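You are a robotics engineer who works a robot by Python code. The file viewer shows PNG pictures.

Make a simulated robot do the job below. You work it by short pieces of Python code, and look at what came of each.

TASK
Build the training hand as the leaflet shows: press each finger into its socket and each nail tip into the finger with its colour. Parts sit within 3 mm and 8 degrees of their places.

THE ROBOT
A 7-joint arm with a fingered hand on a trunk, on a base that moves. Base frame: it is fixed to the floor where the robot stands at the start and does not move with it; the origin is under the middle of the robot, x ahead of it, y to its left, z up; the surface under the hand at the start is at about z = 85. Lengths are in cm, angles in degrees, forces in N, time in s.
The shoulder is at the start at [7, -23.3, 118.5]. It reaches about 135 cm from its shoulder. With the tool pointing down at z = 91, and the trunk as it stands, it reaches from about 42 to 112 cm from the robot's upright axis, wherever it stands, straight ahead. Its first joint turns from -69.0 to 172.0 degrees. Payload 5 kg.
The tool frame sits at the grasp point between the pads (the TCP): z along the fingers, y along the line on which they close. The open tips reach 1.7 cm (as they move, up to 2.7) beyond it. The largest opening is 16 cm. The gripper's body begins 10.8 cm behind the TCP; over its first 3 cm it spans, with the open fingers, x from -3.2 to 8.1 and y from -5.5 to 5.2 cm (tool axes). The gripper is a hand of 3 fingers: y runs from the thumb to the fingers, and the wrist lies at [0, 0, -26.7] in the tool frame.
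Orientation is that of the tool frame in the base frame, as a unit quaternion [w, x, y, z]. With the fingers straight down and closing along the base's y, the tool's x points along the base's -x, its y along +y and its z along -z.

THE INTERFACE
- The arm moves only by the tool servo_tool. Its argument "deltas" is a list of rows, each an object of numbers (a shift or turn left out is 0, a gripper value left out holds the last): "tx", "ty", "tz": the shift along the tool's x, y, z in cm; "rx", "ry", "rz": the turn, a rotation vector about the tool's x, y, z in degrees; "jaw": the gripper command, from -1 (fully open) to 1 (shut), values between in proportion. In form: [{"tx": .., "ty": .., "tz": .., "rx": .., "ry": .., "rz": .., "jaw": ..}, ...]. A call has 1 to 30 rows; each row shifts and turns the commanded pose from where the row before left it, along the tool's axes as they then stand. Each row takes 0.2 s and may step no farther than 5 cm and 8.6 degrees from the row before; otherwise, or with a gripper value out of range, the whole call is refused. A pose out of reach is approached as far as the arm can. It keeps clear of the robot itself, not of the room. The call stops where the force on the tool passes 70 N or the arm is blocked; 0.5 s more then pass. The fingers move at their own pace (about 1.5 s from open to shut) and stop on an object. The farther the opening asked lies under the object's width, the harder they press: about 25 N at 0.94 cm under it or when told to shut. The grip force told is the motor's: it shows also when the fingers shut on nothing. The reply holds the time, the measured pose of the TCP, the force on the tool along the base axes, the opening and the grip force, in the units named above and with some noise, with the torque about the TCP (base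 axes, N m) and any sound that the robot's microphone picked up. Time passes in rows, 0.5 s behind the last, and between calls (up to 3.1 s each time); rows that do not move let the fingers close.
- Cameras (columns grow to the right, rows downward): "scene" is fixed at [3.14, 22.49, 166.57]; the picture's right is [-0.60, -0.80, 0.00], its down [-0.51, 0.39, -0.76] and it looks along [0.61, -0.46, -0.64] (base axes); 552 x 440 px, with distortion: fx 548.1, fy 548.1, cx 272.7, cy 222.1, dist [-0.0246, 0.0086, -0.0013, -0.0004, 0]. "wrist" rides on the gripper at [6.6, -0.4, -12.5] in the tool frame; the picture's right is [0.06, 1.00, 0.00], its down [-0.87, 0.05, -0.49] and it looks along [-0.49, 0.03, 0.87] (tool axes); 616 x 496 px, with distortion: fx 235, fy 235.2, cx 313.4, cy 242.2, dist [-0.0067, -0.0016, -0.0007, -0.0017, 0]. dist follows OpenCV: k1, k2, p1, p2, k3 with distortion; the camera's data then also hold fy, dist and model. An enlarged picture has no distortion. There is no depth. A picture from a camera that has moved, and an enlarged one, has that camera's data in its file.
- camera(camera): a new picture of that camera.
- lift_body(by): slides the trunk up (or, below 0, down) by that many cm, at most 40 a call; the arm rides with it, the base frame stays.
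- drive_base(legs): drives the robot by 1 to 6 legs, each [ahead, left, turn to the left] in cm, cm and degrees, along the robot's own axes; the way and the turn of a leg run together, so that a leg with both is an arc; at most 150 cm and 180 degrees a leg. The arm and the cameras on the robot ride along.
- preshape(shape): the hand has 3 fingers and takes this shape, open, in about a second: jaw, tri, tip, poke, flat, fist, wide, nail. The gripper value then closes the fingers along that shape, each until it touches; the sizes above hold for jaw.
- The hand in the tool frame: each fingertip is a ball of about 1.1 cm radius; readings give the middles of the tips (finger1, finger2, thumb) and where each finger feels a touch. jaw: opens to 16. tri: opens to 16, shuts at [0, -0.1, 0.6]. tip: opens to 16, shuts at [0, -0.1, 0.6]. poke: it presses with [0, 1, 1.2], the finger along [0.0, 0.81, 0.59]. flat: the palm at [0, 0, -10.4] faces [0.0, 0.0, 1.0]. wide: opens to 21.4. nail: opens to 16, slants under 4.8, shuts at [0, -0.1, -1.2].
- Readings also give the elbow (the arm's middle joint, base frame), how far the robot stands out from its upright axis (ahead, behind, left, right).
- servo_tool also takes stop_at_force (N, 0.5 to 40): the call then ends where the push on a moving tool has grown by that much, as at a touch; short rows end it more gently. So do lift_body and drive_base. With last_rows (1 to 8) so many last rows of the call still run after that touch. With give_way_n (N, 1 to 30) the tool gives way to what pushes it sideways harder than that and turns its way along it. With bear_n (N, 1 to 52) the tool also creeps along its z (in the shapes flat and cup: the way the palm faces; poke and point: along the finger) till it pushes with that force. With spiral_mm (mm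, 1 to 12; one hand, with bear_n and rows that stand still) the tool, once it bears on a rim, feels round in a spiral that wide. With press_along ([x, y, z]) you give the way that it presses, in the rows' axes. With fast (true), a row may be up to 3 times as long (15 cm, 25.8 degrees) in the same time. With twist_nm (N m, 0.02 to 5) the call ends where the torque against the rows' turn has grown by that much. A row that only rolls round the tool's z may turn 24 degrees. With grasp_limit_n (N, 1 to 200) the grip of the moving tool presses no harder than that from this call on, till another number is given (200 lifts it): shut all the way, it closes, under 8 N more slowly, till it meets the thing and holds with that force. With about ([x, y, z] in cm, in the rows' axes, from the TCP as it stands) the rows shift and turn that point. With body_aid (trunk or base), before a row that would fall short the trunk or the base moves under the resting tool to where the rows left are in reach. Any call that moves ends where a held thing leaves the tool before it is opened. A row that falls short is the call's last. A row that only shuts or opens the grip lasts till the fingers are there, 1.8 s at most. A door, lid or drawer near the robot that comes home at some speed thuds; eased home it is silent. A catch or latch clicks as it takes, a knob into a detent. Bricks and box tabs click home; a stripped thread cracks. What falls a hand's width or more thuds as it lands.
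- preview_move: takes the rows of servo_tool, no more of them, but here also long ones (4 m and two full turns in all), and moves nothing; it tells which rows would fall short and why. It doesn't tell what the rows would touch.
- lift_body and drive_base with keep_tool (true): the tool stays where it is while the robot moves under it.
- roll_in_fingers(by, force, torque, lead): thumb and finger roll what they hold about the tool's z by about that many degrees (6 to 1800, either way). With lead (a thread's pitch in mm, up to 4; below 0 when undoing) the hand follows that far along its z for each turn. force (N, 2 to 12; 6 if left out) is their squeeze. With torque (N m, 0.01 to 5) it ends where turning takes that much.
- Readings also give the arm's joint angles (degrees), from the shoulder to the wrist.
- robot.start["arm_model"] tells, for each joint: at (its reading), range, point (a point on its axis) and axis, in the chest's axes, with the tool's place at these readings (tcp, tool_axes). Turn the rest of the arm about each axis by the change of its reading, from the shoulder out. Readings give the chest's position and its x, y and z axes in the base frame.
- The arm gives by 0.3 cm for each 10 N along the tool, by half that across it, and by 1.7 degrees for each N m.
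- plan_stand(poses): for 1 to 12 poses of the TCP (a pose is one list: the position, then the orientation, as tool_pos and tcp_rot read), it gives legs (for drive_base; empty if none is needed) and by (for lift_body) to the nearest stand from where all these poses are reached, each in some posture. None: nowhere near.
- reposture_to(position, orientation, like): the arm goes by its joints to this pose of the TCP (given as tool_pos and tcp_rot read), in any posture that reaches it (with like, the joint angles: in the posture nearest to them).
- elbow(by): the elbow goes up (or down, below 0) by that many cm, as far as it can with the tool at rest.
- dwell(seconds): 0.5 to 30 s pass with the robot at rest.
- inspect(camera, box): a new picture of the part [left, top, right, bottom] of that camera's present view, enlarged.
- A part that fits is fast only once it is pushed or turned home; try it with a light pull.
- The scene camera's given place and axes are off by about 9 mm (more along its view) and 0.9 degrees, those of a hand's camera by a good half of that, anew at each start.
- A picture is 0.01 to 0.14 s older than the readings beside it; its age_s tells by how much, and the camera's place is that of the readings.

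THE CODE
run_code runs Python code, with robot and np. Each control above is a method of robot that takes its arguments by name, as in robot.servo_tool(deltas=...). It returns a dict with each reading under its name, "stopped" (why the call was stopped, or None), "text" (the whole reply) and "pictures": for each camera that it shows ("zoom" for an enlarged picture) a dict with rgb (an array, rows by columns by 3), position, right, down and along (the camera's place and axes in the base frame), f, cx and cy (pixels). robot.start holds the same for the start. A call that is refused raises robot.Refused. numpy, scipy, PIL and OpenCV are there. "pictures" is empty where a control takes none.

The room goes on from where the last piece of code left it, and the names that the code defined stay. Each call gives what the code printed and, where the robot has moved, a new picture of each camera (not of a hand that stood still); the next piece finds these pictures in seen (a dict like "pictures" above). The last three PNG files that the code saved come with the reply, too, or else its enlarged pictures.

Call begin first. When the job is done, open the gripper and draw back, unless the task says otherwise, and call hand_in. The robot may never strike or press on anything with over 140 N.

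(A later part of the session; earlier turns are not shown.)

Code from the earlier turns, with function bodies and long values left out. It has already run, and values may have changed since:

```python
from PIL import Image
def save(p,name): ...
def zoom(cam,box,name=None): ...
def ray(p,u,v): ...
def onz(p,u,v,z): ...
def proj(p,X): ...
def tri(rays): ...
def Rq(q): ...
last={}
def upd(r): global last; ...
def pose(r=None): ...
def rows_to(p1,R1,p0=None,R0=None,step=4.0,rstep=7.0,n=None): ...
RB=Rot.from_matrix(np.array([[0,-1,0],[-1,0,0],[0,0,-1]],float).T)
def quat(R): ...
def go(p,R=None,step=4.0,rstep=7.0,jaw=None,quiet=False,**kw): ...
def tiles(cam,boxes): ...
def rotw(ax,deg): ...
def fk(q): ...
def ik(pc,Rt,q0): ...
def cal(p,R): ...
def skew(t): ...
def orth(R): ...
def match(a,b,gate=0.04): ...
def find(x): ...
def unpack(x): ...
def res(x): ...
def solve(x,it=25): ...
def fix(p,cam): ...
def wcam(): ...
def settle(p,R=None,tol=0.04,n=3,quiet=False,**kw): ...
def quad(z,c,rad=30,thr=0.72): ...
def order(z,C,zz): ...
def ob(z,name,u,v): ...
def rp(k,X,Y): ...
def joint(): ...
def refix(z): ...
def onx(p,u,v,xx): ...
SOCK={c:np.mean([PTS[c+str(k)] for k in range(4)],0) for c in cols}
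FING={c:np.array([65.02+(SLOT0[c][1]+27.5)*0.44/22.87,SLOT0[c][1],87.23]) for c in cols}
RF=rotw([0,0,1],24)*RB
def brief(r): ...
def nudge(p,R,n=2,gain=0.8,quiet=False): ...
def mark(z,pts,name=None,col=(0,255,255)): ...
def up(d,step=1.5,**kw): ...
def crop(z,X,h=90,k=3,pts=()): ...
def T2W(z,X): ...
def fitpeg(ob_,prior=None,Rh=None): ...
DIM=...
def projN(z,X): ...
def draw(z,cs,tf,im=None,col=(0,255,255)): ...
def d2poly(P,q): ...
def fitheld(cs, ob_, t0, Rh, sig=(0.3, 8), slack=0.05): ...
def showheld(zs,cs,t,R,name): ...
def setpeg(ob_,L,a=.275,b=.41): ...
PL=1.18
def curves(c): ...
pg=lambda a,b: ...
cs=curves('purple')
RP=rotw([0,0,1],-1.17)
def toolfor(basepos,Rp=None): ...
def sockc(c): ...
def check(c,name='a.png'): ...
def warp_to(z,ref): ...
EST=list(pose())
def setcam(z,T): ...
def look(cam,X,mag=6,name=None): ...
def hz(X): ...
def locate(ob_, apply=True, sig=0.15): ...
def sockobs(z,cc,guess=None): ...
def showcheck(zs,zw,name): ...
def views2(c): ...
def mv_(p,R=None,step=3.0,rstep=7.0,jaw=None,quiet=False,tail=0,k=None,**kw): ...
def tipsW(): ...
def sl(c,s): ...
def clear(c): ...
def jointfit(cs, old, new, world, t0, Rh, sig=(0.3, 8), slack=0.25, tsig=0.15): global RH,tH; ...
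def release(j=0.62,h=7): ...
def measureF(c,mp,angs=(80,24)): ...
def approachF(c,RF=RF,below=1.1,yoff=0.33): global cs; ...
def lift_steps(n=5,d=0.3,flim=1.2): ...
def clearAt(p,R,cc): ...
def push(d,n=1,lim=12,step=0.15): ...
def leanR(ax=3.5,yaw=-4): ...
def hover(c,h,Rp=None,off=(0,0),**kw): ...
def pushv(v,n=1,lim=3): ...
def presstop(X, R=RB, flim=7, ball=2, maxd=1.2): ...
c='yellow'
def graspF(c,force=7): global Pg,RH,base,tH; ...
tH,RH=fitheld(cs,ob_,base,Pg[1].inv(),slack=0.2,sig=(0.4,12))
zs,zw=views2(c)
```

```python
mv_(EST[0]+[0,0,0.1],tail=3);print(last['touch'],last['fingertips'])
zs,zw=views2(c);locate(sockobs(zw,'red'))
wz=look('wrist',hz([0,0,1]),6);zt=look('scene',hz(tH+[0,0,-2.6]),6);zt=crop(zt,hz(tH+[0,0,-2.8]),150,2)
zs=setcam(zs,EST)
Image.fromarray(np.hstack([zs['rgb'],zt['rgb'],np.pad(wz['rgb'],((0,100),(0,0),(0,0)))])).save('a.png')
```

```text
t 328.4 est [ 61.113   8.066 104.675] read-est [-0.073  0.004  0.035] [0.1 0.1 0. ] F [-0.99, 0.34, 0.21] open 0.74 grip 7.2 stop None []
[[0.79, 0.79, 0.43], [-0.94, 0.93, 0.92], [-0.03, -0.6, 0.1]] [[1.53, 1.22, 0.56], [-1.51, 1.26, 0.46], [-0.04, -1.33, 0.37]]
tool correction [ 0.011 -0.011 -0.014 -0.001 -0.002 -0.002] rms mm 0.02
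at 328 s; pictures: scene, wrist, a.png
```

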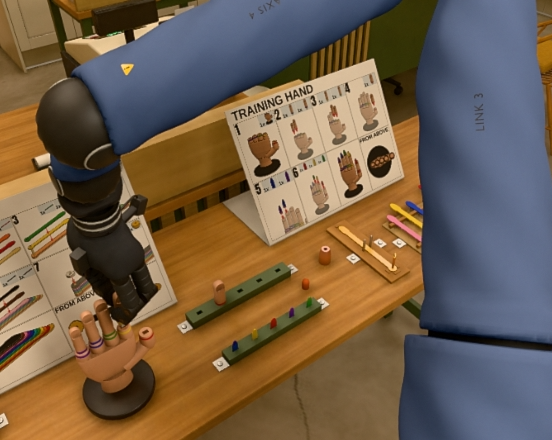

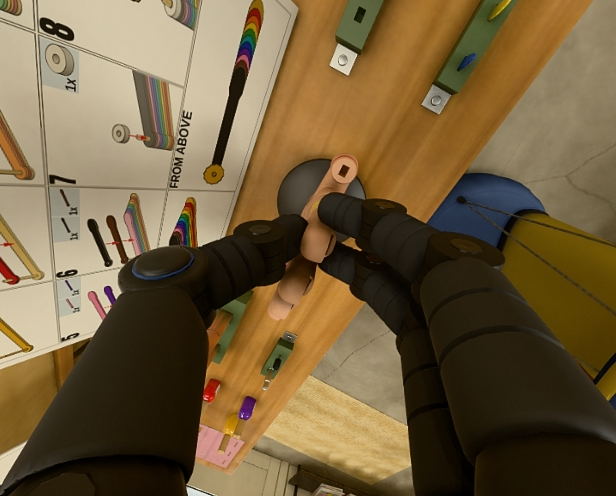

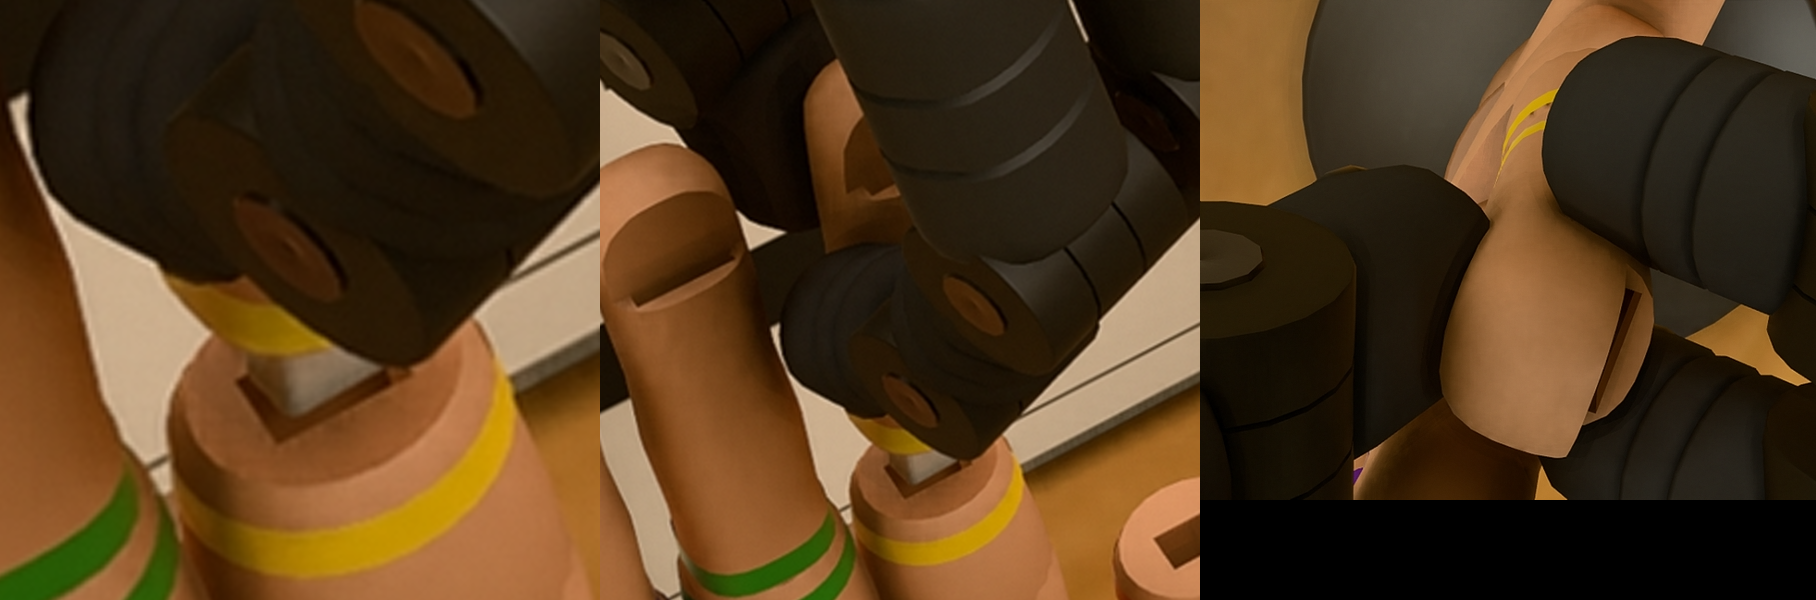

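```python
new=[(zs,pg(-1,1),[(291,418)]),(zs,pg(1,1),[(247,375)]),(zs,'peg',[(340,392),(380,371)]),(zs,'rb',[(165,280),(200,320),(245,350),(290,356),(325,349)]),(zs,'rt',[(200,288),(240,302)]),
(zt,'face',[(245,175),(247,145),(260,120)]),(zt,sl(c,1),[(271,197)]),
(wz,'rb',[(303,160),(320,130),(345,120)]),(wz,'rt',[(318,142),(340,128)]),(wz,'face',[(368,456),(385,415),(405,350),(424,288)]),(wz,sl(c,-1),[(442,293)]),(wz,sl(c,1),[(395,413)])]
wo=sockobs(setcam(zw,EST),'red')
tH0,RH0=tH.copy(),RH
jointfit(cs,[],new,wo,tH0,RH0,sig=(0.3,8),tsig=0.06)
print('peg bottom - socket',hz(tH+RH.apply([0,0,-PL]))-SOCK[c],np.degrees((EST[1]*RH*RP.inv()).as_rotvec()))
showheld([setcam(z,EST) for z in (zs,zt,wz)],cs,tH,RH,'a.png')
clearAt(*EST,'green')
for a in [(-1.5,6,1),(-2,5,3),(-3,6,3)]:
    Rl=rotw([0,1,0],a[0])*rotw([1,0,0],a[1])*rotw([0,0,1],a[2])*RP
    clearAt(*toolfor(SOCK[c]+[0,0,-0.7]+Rl.apply([0,0,PL]),Rl),'green')
```

```text
shift [ 0.039 -0.142 -0.321] rot [-0.3 -0.8  6.6] tool [ 0.002 -0.001 -0.001  0.005  0.016 -0.003] rms mm 0.2 slack []
peg bottom - socket [ 0.177 -0.064 -0.085] [ 5.505 -2.462  7.883]
green [2.63 0.19 0.78] ball z - top [-2.81 -2.91 -2.37] yaw [-2.2 -8.4 20.4]
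green [2.59 0.05 0.88] ball z - top [-3.44 -3.49 -3.02] yaw [-1.9 -7.  13.6]
green [2.52 0.07 0.73] ball z - top [-3.4  -3.52 -3.  ] yaw [-2.9 -7.6 15.6]
green [2.6  0.18 0.75] ball z - top [-3.45 -3.53 -2.98] yaw [-2.1 -8.8 15.6]
at 328 s; pictures: a.png
```

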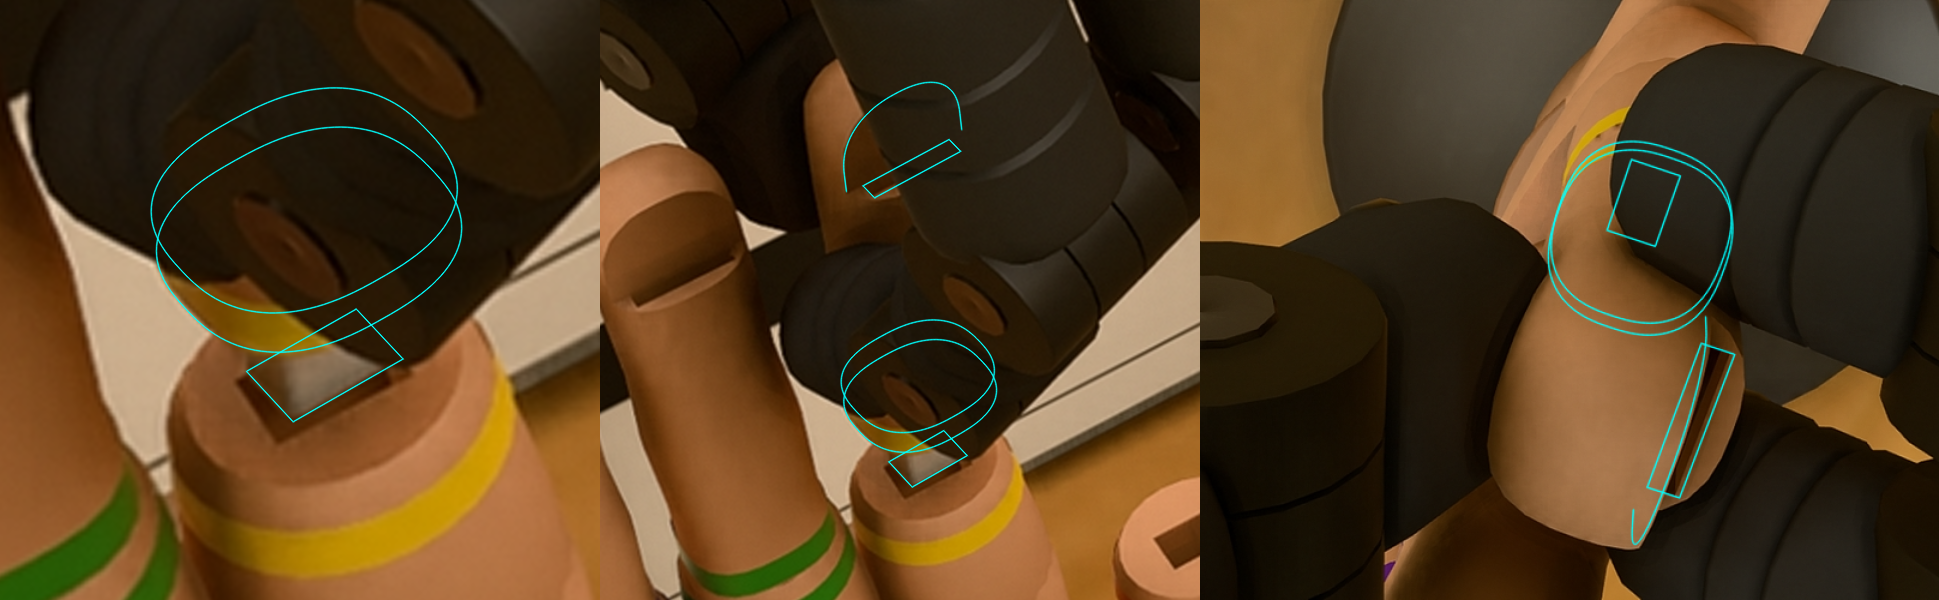

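```python
mv_(EST[0]+[-0.05,-0.03,0.5],step=0.25,tail=3);print(last['touch'])
Rl=rotw([0,1,0],-3)*rotw([1,0,0],7)*rotw([0,0,1],2)*RP
clearAt(*toolfor(SOCK[c]+[0,0,-0.7]+Rl.apply([0,0,PL]),Rl),'green')
hover(c,0.35,Rl);upd(robot.dwell(seconds=0.6));print(last['touch'],last['mean force'])
zs,zw=views2(c);locate(sockobs(zw,'red'))
wz=look('wrist',hz([0,0,1]),6);zt=look('scene',hz(tH+[0,0,-2.6]),6);zt=crop(zt,hz(tH+[0,0,-2.8]),150,2)
zs=setcam(zs,EST)
Image.fromarray(np.hstack([zs['rgb'],zt['rgb'],np.pad(wz['rgb'],((0,100),(0,0),(0,0)))])).save('a.png')
showheld([zs,zt,wz],cs,tH,RH,'b.png')
```

```text
t 329.7 est [ 61.077   8.024 105.159] read-est [-0.117  0.106  0.101] [ 0. -0.  0.] F [0.11, -0.23, -0.24] open 0.73 grip 7.5 stop None []
[[0.79, 0.82, 0.5], [-0.8, 0.87, 0.62], [0.01, -0.52, 0.12]]
green [2.68 0.21 0.85] ball z - top [-3.49 -3.51 -2.98] yaw [-1.1 -8.8 14.6]
t 330.6 est [ 60.876   7.959 105.081] read-est [-0.086  0.071  0.079] [-0.1  0.2 -0.2] F [-0.34, 0.15, -0.04] open 0.73 grip 7.0 stop None []
[[0.76, 0.7, 0.43], [-0.78, 0.79, 0.53], [-0.02, -0.62, 0.21]] [0.29, -0.29, -0.25]
tool correction [-0.007 -0.008 -0.011 -0.001  0.001 -0.004] rms mm 0.02
at 331 s; pictures: scene, wrist, a.png, b.png
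```

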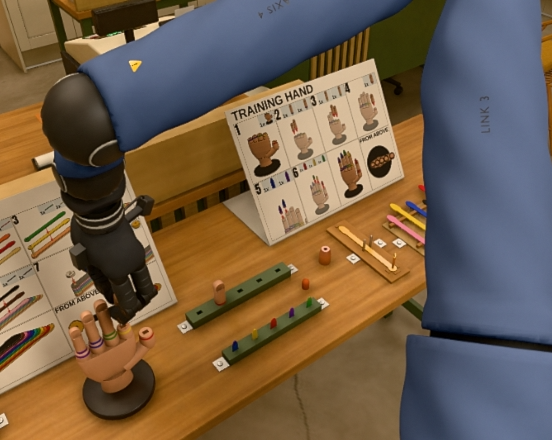

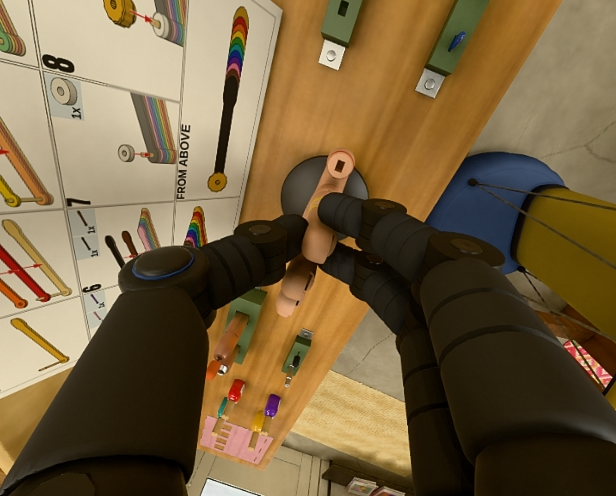

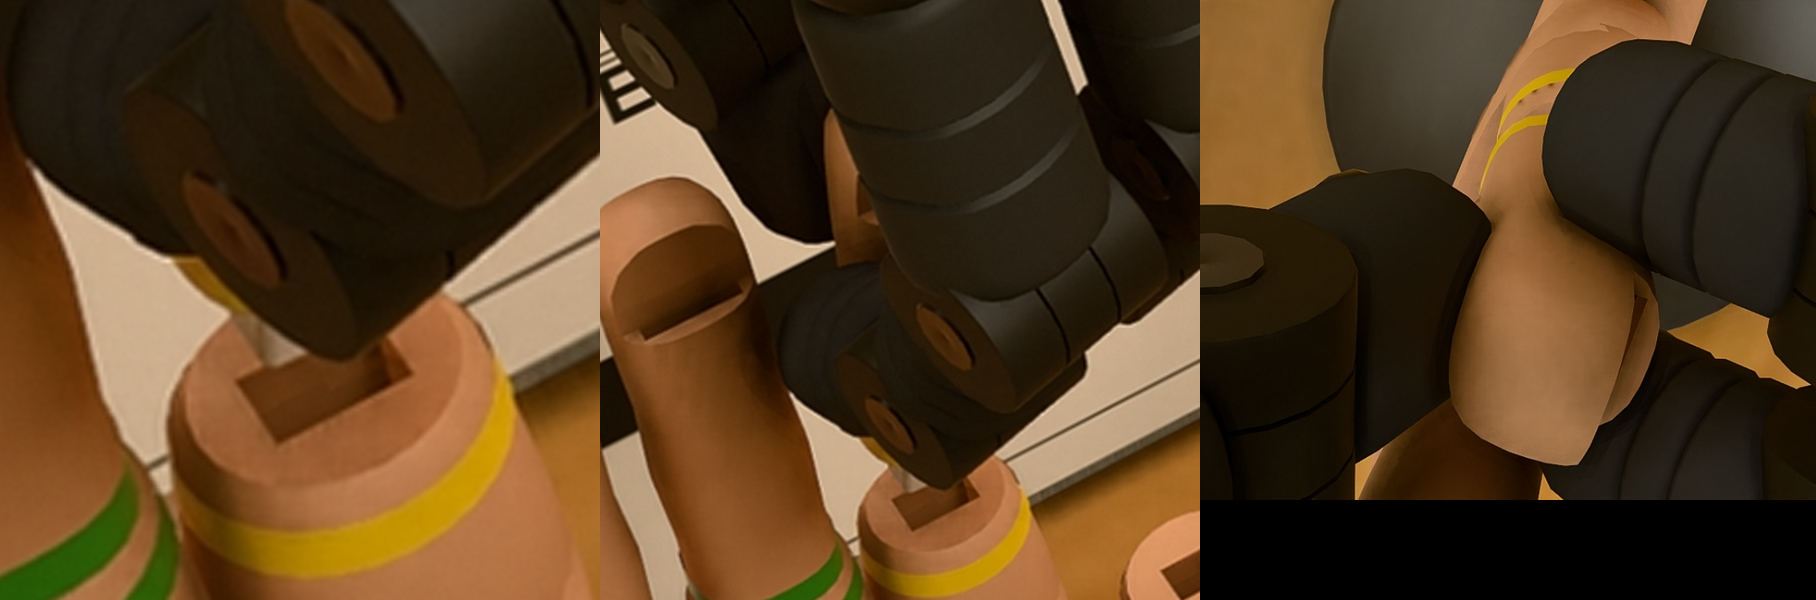

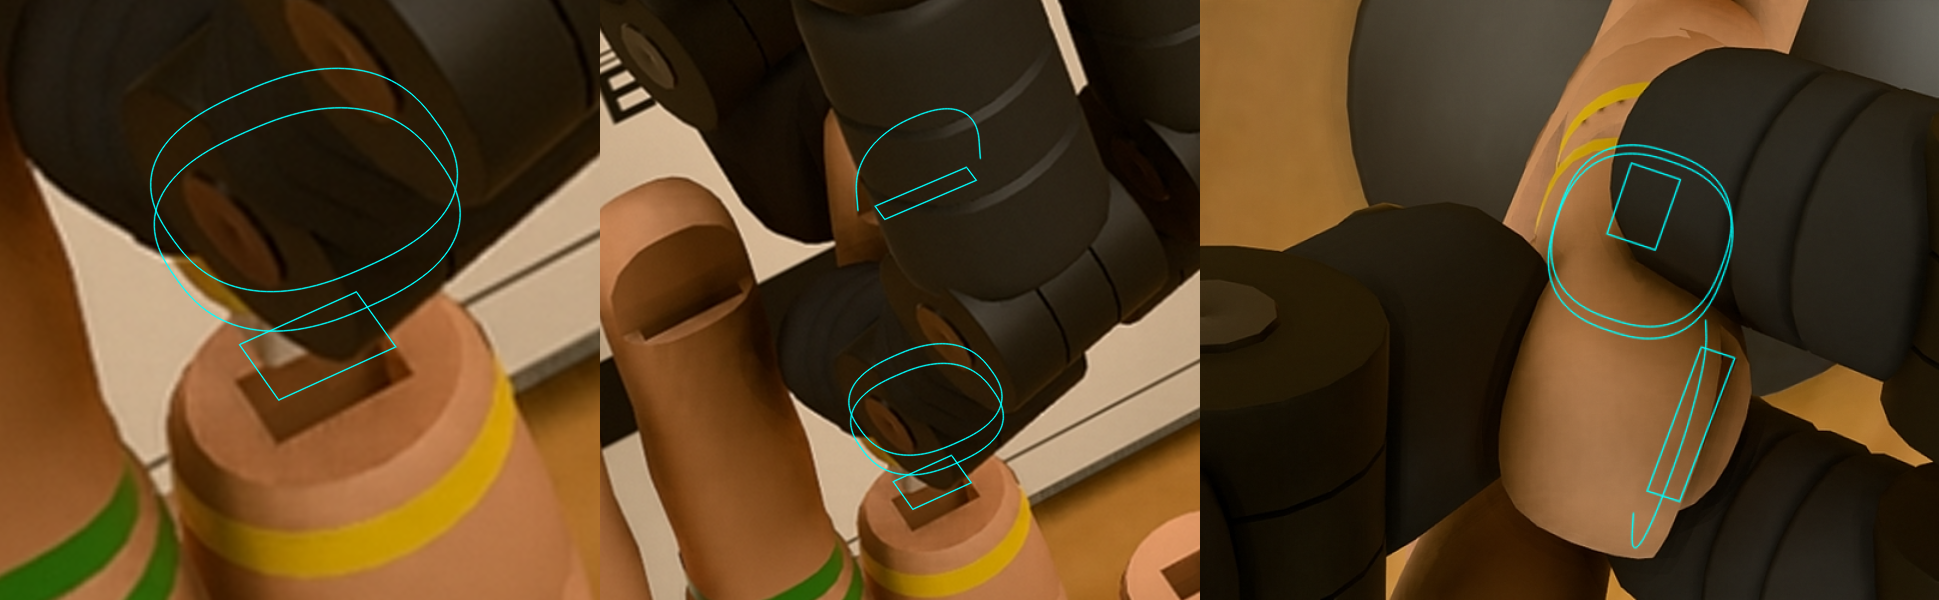

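```python
new=[(zs,pg(-1,1),[(272,368)]),(zs,pg(1,1),[(232,322)]),(zs,'peg',[(300,354)]),(zs,'rb',[(180,275),(225,309)]),
(zt,sl(c,1),[(274,224)]),
(wz,'rb',[(283,185),(300,137),(325,117),(345,114)]),(wz,'rt',[(305,140),(340,124)]),(wz,'face',[(378,464),(400,420),(420,355),(434,295)]),(wz,sl(c,-1),[(447,300)])]
wo=sockobs(setcam(zw,EST),'red')
tH0,RH0=tH.copy(),RH
jointfit(cs,[],new,wo,tH0,RH0,sig=(0.3,6),tsig=0.06)
print('peg bottom - socket',hz(tH+RH.apply([0,0,-PL]))-SOCK[c],np.degrees((EST[1]*RH*RP.inv()).as_rotvec()))
showheld([setcam(z,EST) for z in (zs,zt,wz)],cs,tH,RH,'a.png')
for a in [(-2,6,2),(-3,7,2),(-4,7,2),(-2,8,2)]:
    Rl=rotw([0,1,0],a[0])*rotw([1,0,0],a[1])*rotw([0,0,1],a[2])*RP
    clearAt(*toolfor(SOCK[c]+[0,0,-0.7]+Rl.apply([0,0,PL]),Rl),'green')
```

```text
shift [ 0.083 -0.15   0.013] rot [-1.3 -2.8  0.4] tool [ 0.021  0.019  0.022 -0.139  0.112 -0.029] rms mm 0.25 slack []
peg bottom - socket [ 0.225 -0.071  0.374] [ 5.459 -5.811  2.291]
green [2.59 0.12 0.87] ball z - top [-3.41 -3.43 -3.1 ] yaw [-0.3 -5.  14.5]
green [2.68 0.23 0.9 ] ball z - top [-3.46 -3.44 -3.07] yaw [ 0.5 -6.1 14.5]
green [2.69 0.28 0.86] ball z - top [-3.47 -3.47 -3.05] yaw [ 0.4 -7.1 14.5]
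green [2.75 0.25 1.01] ball z - top [-3.49 -3.41 -3.1 ] yaw [ 1.7 -5.2 14.5]
at 331 s; pictures: a.png
```

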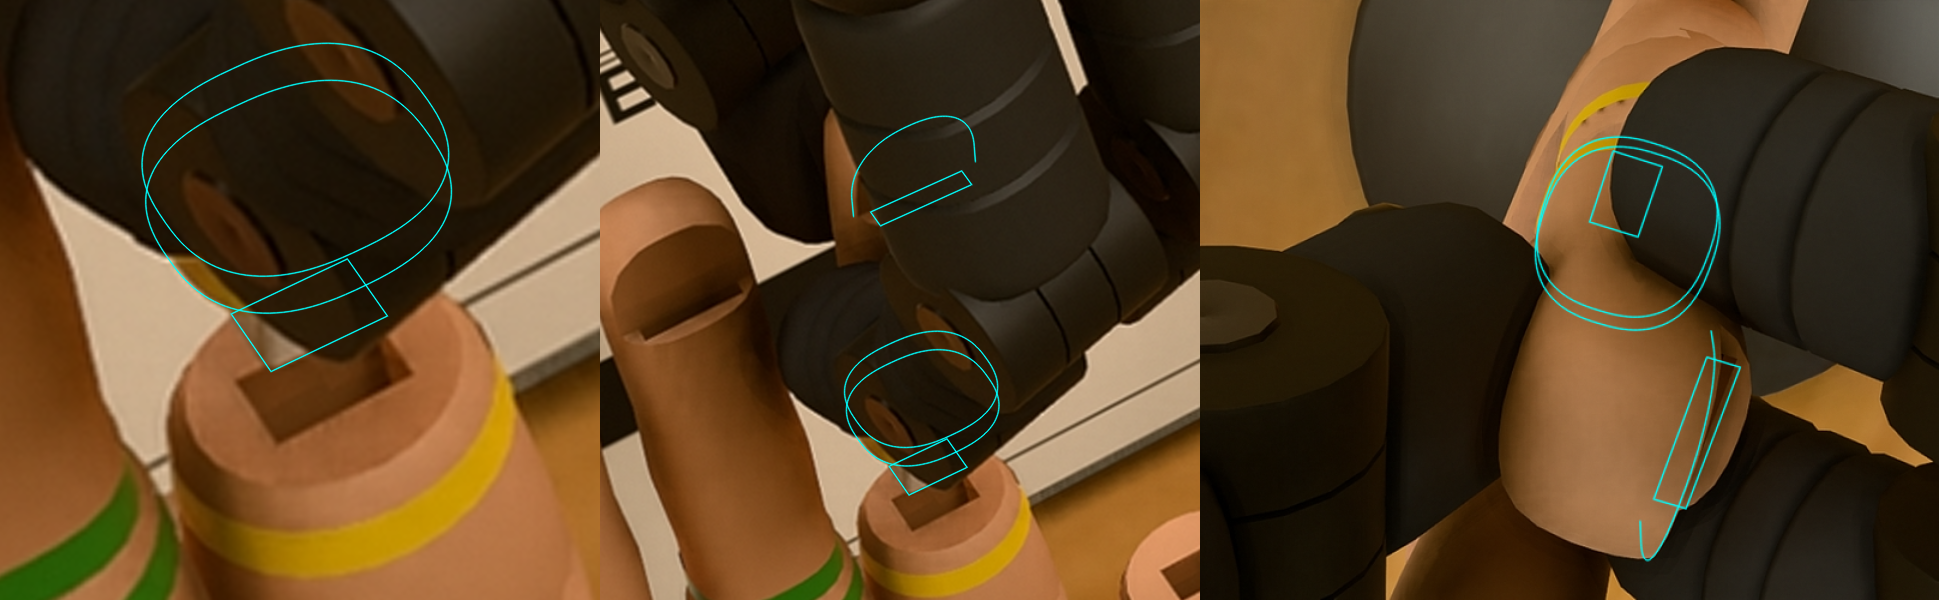

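```python
Rl=rotw([0,1,0],-3)*rotw([1,0,0],6.5)*rotw([0,0,1],1.5)*RP
hover(c,0.15,Rl);print(last['touch'])
zs,zw=views2(c);locate(sockobs(zw,'red'),sig=0.05);zs=setcam(zs,EST)
wz=look('wrist',hz([0,0,1]),6)
print('peg bottom - socket',hz(tH+RH.apply([0,0,-PL]))-SOCK[c])
showheld([zs,wz],cs,tH,RH,'b.png')
```

```text
t 332.2 est [ 60.902   7.956 104.856] read-est [-0.062  0.024  0.034] [ 0.3 -0.4 -0.2] F [0.02, -0.03, -0.37] open 0.74 grip 6.8 stop None []
[[0.8, 0.67, 0.38], [-0.75, 0.83, 0.67], [0.01, -0.58, 0.12]]
tool correction [ 0.006  0.043  0.005  0.047 -0.008 -0.002] rms mm 0.02
peg bottom - socket [0.018 0.054 0.156]
at 332 s; pictures: scene, wrist, b.png
```

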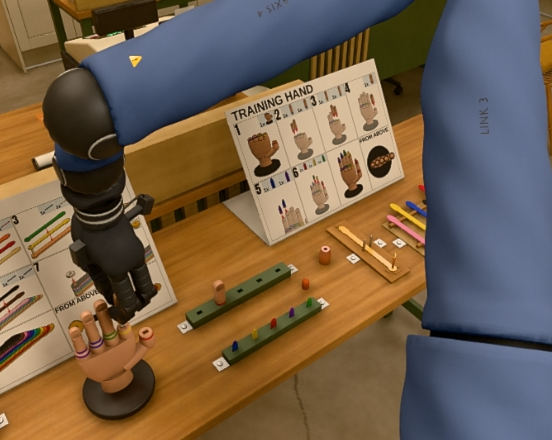

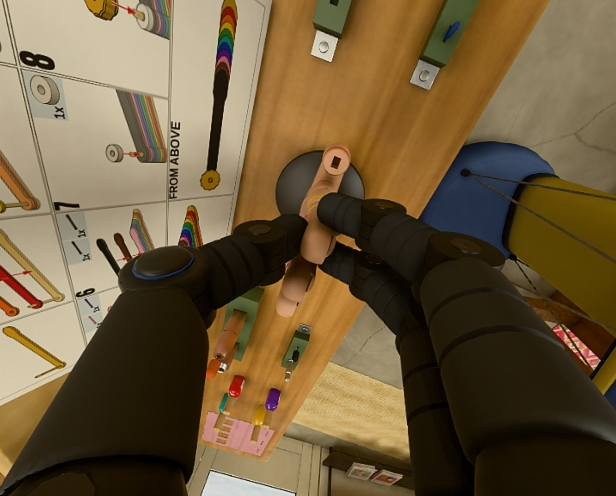

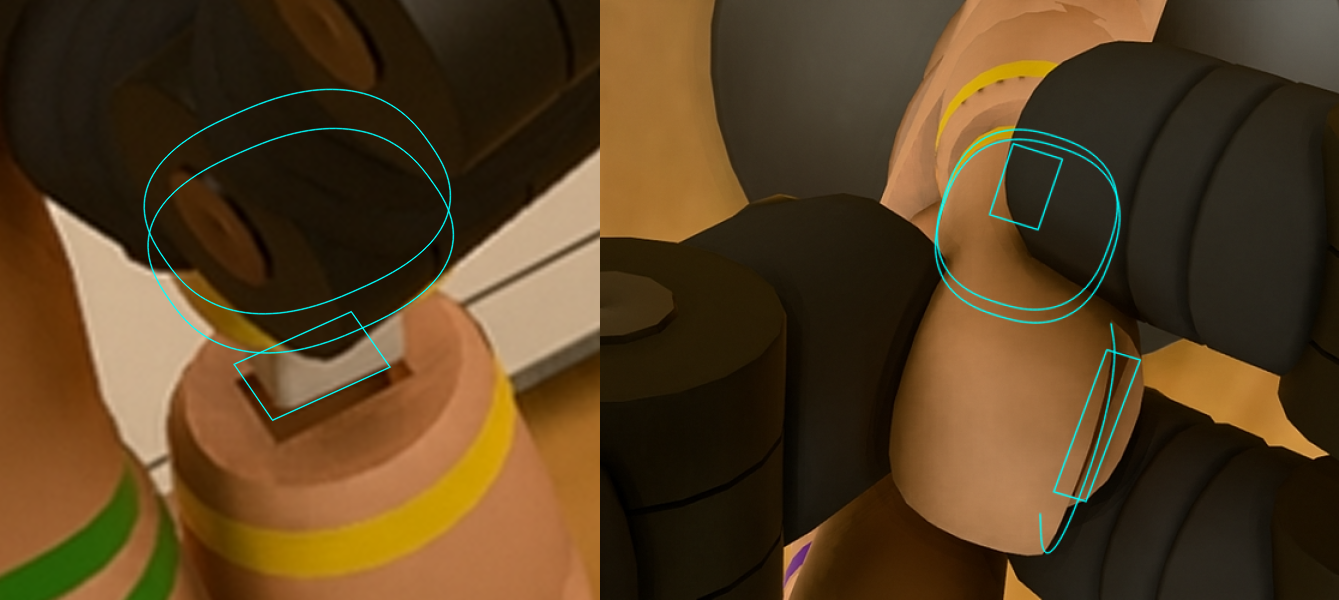

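```python
mv_(EST[0]+[-0.04,0.03,0],tail=1)
r=pushv(np.array([0.03,0.06,-1])*0.15,3,lim=2.0)
zs,zw=views2(c);save(zs,'a.png')
```

```text
t 332.8 est [ 60.868   8.03  104.861] read-est [-0.178  0.04   0.049] [ 0.  -0.2 -0.1] F [-0.5, 0.6, -0.1] open 0.74 grip 7.2 stop None []
est [ 60.87   8.04 104.71] F [-0.04  0.18  0.14] open 0.74 [[0.81, 0.76, 0.38], [-0.87, 0.77, 0.62], [0.04, -0.59, 0.09]] None []
est [ 60.88   8.05 104.56] F [ 0.18 -0.08 -0.12] open 0.5 [[0.79, 0.74, 0.5], [-0.83, 0.81, 0.58], [0.05, -0.59, 0.31]] None []
est [ 60.88   8.06 104.41] F [ 0.16 -0.2  -0.01] open 0.51 [[0.81, 0.7, 0.57], [-0.8, 0.81, 0.6], [-0.01, -0.59, 0.36]] None []
at 336 s; pictures: scene, wrist, a.png
```

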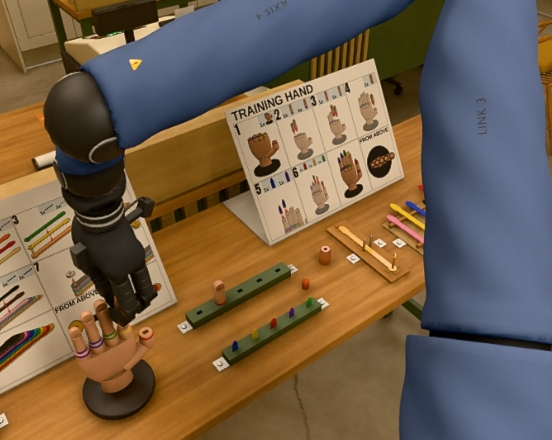

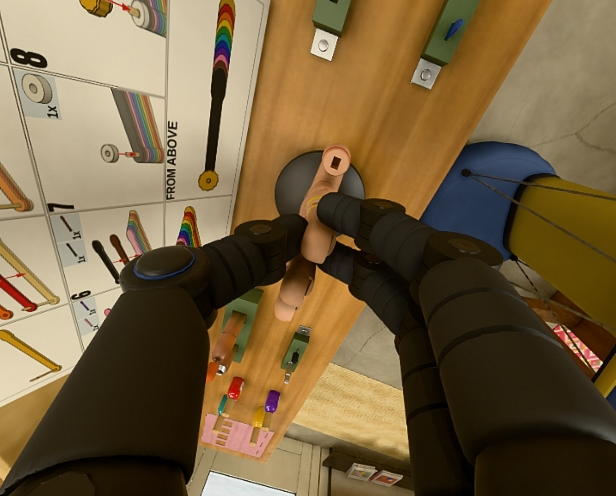

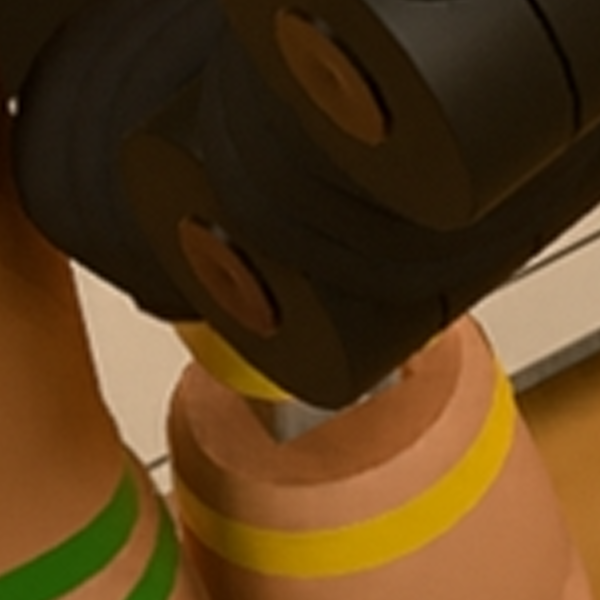

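```python
r=pushv(np.array([0.03,0.08,-1])*0.15,5,lim=2.0)
zs,zw=views2(c);save(zs,'a.png')
```

```text
est [ 60.89   8.07 104.26] F [-0.25 -0.17 -0.11] open 0.52 [[0.84, 0.67, 0.46], [-0.76, 0.78, 0.61], [0.0, -0.63, 0.37]] None []
est [ 60.89   8.08 104.11] F [ 0.08  0.19 -0.56] open 0.52 [[0.77, 0.72, 0.51], [-0.78, 0.82, 0.56], [-0.04, -0.61, 0.24]] None []
est [ 60.9    8.09 103.96] F [-0.19 -0.94  0.23] open 0.52 [[0.77, 0.71, 0.52], [-0.78, 0.85, 0.45], [-0.04, -0.59, 0.34]] None []
est [ 60.9    8.1  103.81] F [-0.16  0.04  0.64] open 0.57 [[0.86, 0.69, 0.52], [-0.88, 0.83, 0.52], [-0.05, -0.6, 0.26]] None []
est [ 60.9    8.12 103.66] F [-0.14 -0.13  1.25] open 0.57 [[0.78, 0.81, 0.47], [-0.78, 0.76, 0.46], [0.05, -0.62, 0.26]] None []
at 341 s; pictures: scene, wrist, a.png
```

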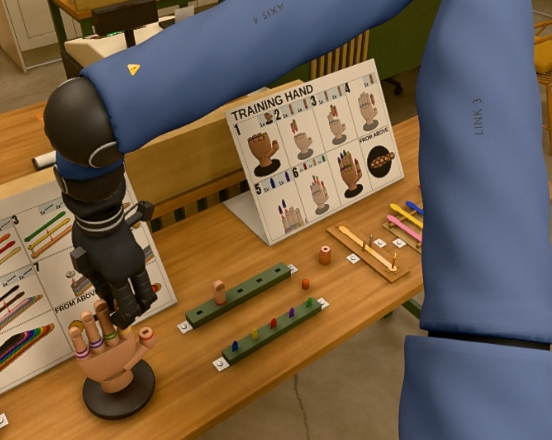

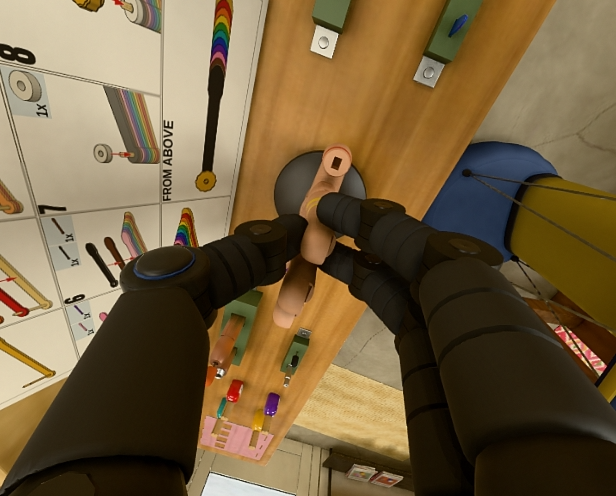

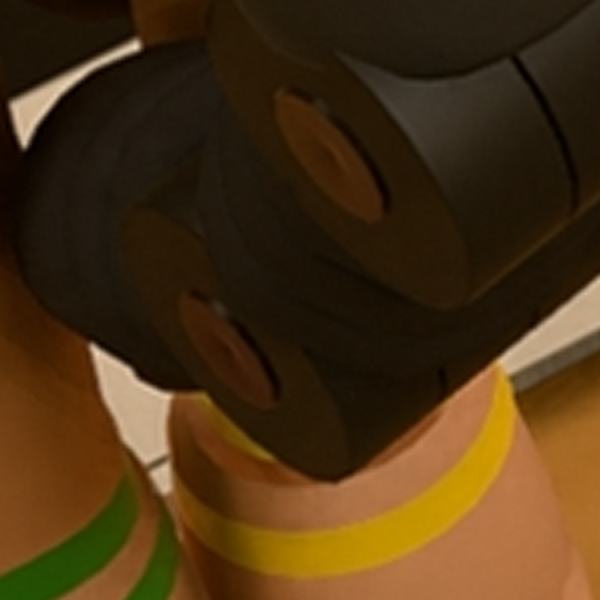

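```python
release(0.62,h=7)
z0=look('scene',SOCK[c]+[0,0,3],6);im=z0['rgb'].copy()
draw(z0,curves(c),lambda C:SOCK[c]+RP.apply(C),im);Image.fromarray(im).save('b.png')
mv_(EST[0]+[0,-1,1],RB)
top=SOCK[c]+[0.0,-0.15,DIM[c]['hs']+1.25]
p=presstop(top,ball=1)
z=look('scene',top,6);zw=look('wrist',top,5)
Image.fromarray(np.hstack([np.pad(mark(z,[top]+list(tipsW())),((0,57),(0,0),(0,0))),mark(zw,[top]+list(tipsW()))])).save('a.png')
```

```text
3.05 None [0.17, -0.24, 0.59]
t 345.8 est [ 60.897   8.168 110.731] read-est [-0.007  0.052  0.069] [ 0.1 -0.1 -0. ] F [0.4, 0.6, -0.6] open 3.05 grip 0.1 stop None []
t 346.8 est [ 60.914   7.194 111.785] read-est [0.016 0.026 0.055] [ 0.2  0.2 -0.2] F [0.6, -0.6, -0.5] open 3.05 grip 0.1 stop None []
[[1.5, 0.64, 0.63], [-1.53, 0.61, 0.58], [0.03, -0.56, 0.44]]
t 349.8 est [ 61.334   6.854 109.9  ] read-est [-0.104 -0.064 -0.07 ] [ 0.  -0.  -0.2] F [0.6, 0.4, 0.4] open 0.01 grip 9.6 stop None []
t 351.5 est [ 61.33    6.832 107.791] read-est [-0.01  -0.052 -0.021] [ 0.  -0.  -0.2] F [-0.3, -0.3, -0.7] open 0.01 grip 10.5 stop None []
at 352 s; pictures: scene, wrist, b.png, a.png
```

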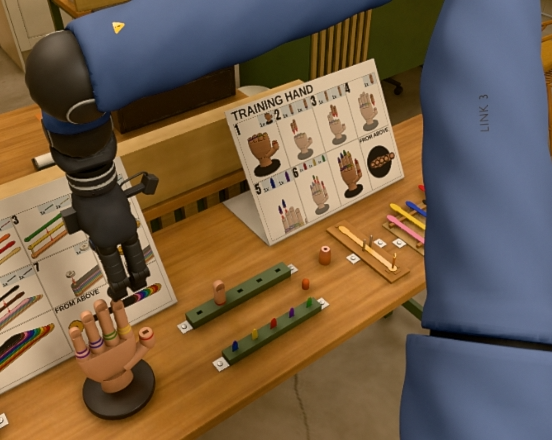

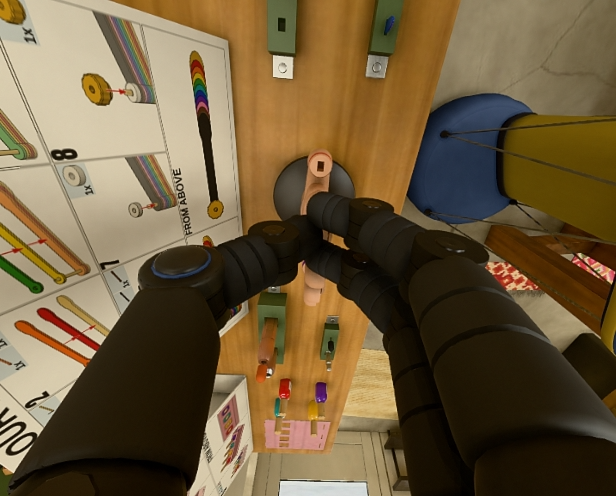

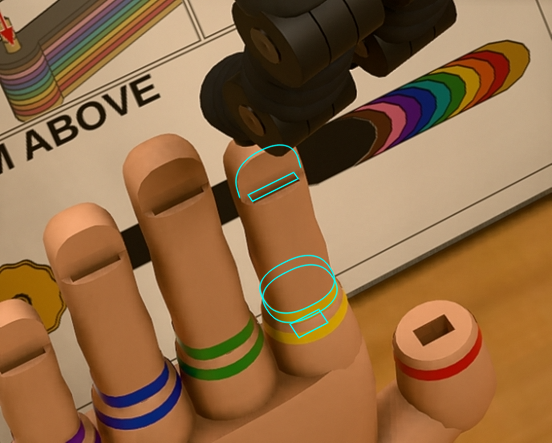

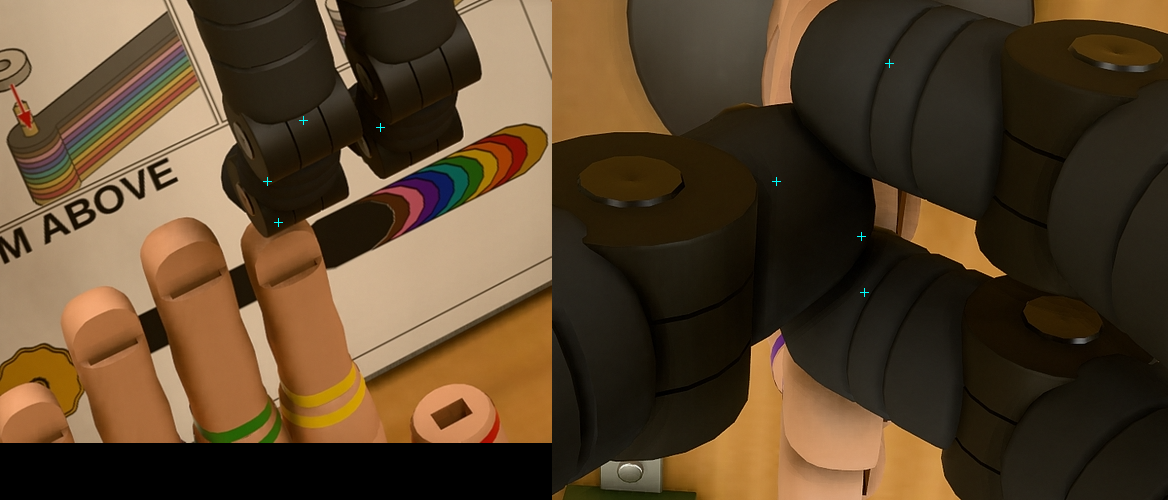

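```python
r=pushv(np.array([0,0,-0.15]),8,lim=6.5)
```

```text
est [ 61.33   6.83 107.64] F [-0.09 -0.17 -0.24] open 0.01 None None []
est [ 61.33   6.83 107.49] F [ 0.68 -0.4  -0.09] open 0.01 None None []
est [ 61.33   6.83 107.34] F [ 0.57 -0.25  0.47] open 0.01 None None []
est [ 61.33   6.83 107.19] F [1.48 0.14 3.47] open 0.01 None None ['heard: snap']
at 358 s; pictures: scene, wrist
```

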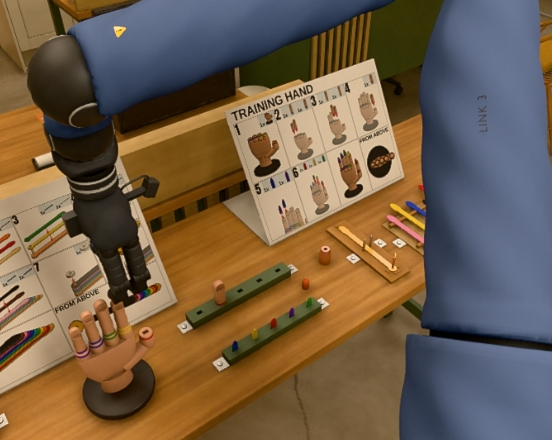

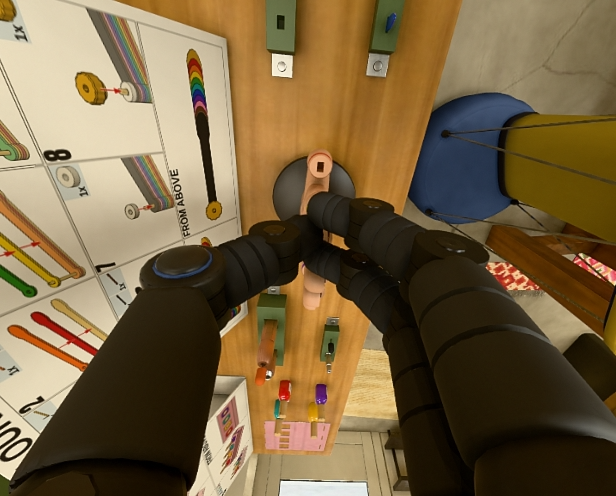

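```python
mv_(EST[0]+[0,0,4],step=1.5)
c='red'
mv_([63,-6,112],RF,jaw=0.55)
def approachF(c,RF=RF,below=1.1,yoff=0.33,jaw=0.58):
    global cs
    cs=curves(c)
    g=FING[c]+[0,0,DIM[c]['hs']-below+0.55]-RF.apply([0,yoff,0])
    mv_(g+[0,0,11],RF,jaw=jaw,tail=1);mv_(g+[0,0,4.5],RF,step=2,tail=1)
    mv_(g,RF,step=1,stop_at_force=4,tail=2)
    z=look('wrist',FING[c]+[0,0,3],4);zs=look('scene',FING[c]+[0,0,3],6)
    im=[draw(q,cs,lambda C:FING[c]+RP.apply(C)) for q in (z,zs)]
    Image.fromarray(np.hstack([im[0],np.pad(im[1],((0,57),(0,0),(0,0)))])).save('a.png')
    return g,z
g,zg=approachF(c,RF,below=0.7,yoff=0.22,jaw=0.55)
```

```text
t 360.8 est [ 61.303   6.843 111.209] read-est [-0.063  0.027  0.041] [-0.  0. -0.] F [-0.4, -0.4, 0.6] open 0.01 grip 9.9 stop None []
t 362.3 est [ 62.975  -6.03  111.93 ] read-est [-0.025 -0.03  -0.07 ] [-0.1  0.1  0.5] F [0.2, 0.9, -0.2] open 3.5 grip 0.0 stop None []
t 363.8 est [ 65.555 -11.301 102.071] read-est [ 0.025  0.041 -0.061] [-0.4  0.2  0.5] F [0.9, 0.0, 0.1] open 3.51 grip 0.0 stop None []
t 365.2 est [ 65.515 -11.406  95.676] read-est [-0.015 -0.064  0.044] [ 0.  -0.2 -0.2] F [-1.0, -0.2, 0.6] open 3.51 grip 0.0 stop None []
t 367.7 est [ 65.542 -11.345  91.14 ] read-est [ 0.028 -0.005  0.02 ] [ 0.  -0.2 -0.2] F [0.27, 0.21, -0.51] open 3.51 grip 0.2 stop None []
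at 368 s; pictures: scene, wrist, a.png
```

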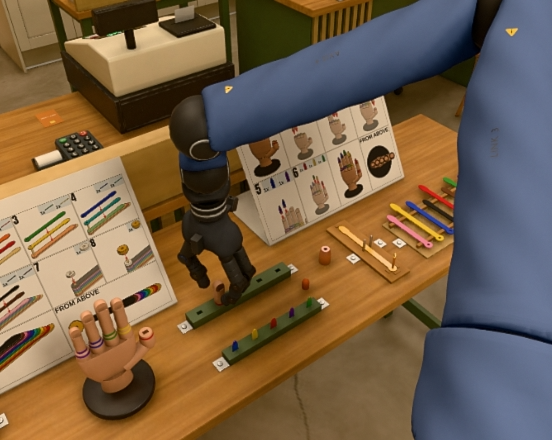

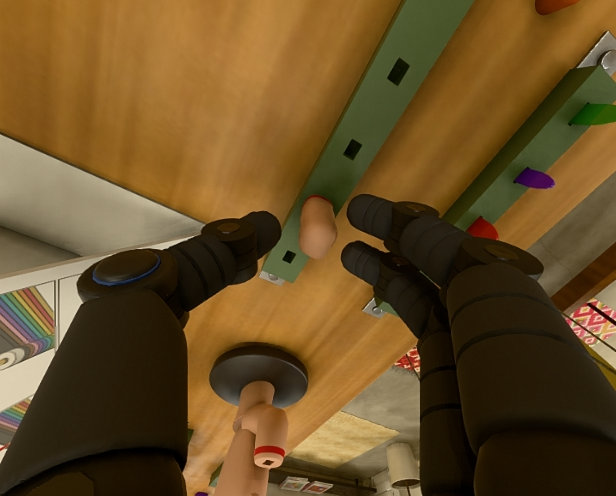

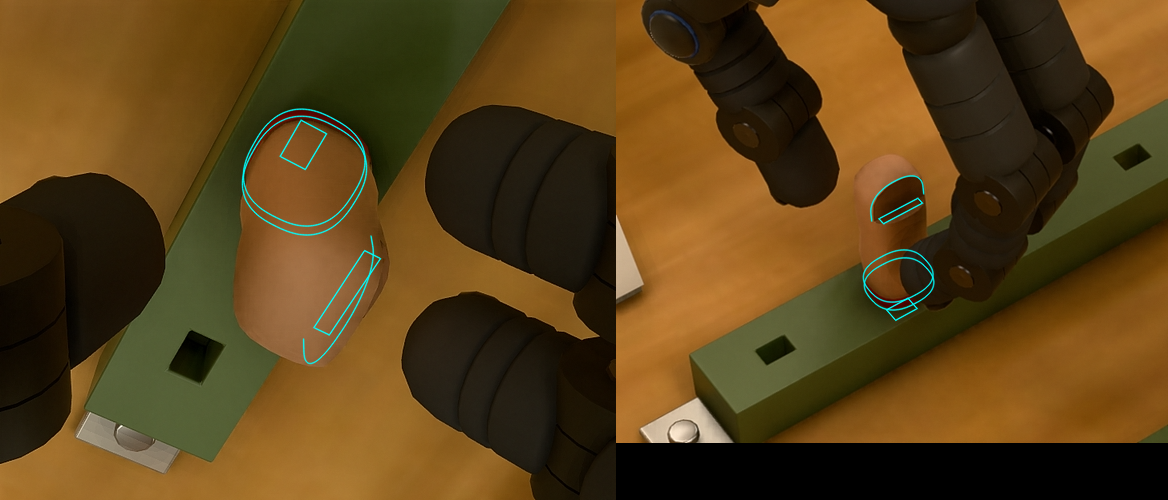

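```python
graspF(c,7)
```

```text
1.13 6.1 [[1.51, 1.79, 0.59], [-1.54, 1.81, 0.76], [0.08, -1.61, 0.45]] [[0.95, 1.12, 0.7], [-1.14, 1.06, 0.53], [0.03, -0.61, 0.53]] [-0.03, -0.04, 0.04]
91.44 [-0.42  0.33 -0.35] 1.14 6.7 [[0.88, 1.13, 0.65], [-1.11, 1.15, 0.62], [0.0, -0.58, 0.43]] None
91.74 [-0.03 -0.39 -0.01] 1.13 6.9 [[0.93, 1.1, 0.71], [-1.17, 1.09, 0.63], [0.03, -0.58, 0.49]] None
92.04 [ 0.   -0.05 -0.19] 1.14 6.9 [[0.89, 1.12, 0.65], [-1.1, 0.95, 0.58], [0.07, -0.63, 0.62]] None
92.34 [-0.25  0.03  0.09] 1.14 7.2 [[0.9, 1.09, 0.72], [-1.1, 0.97, 0.63], [0.11, -0.62, 0.59]] None
92.64 [ 0.06 -0.06 -0.1 ] 1.14 6.6 [[0.89, 1.08, 0.73], [-1.06, 1.08, 0.62], [0.07, -0.63, 0.63]] None
92.94 [ 0.29  0.09 -0.1 ] 1.14 7.2 [[0.89, 1.15, 0.76], [-1.08, 0.93, 0.66], [0.08, -0.6, 0.62]] None
at 378 s; pictures: scene, wrist, b.png
```

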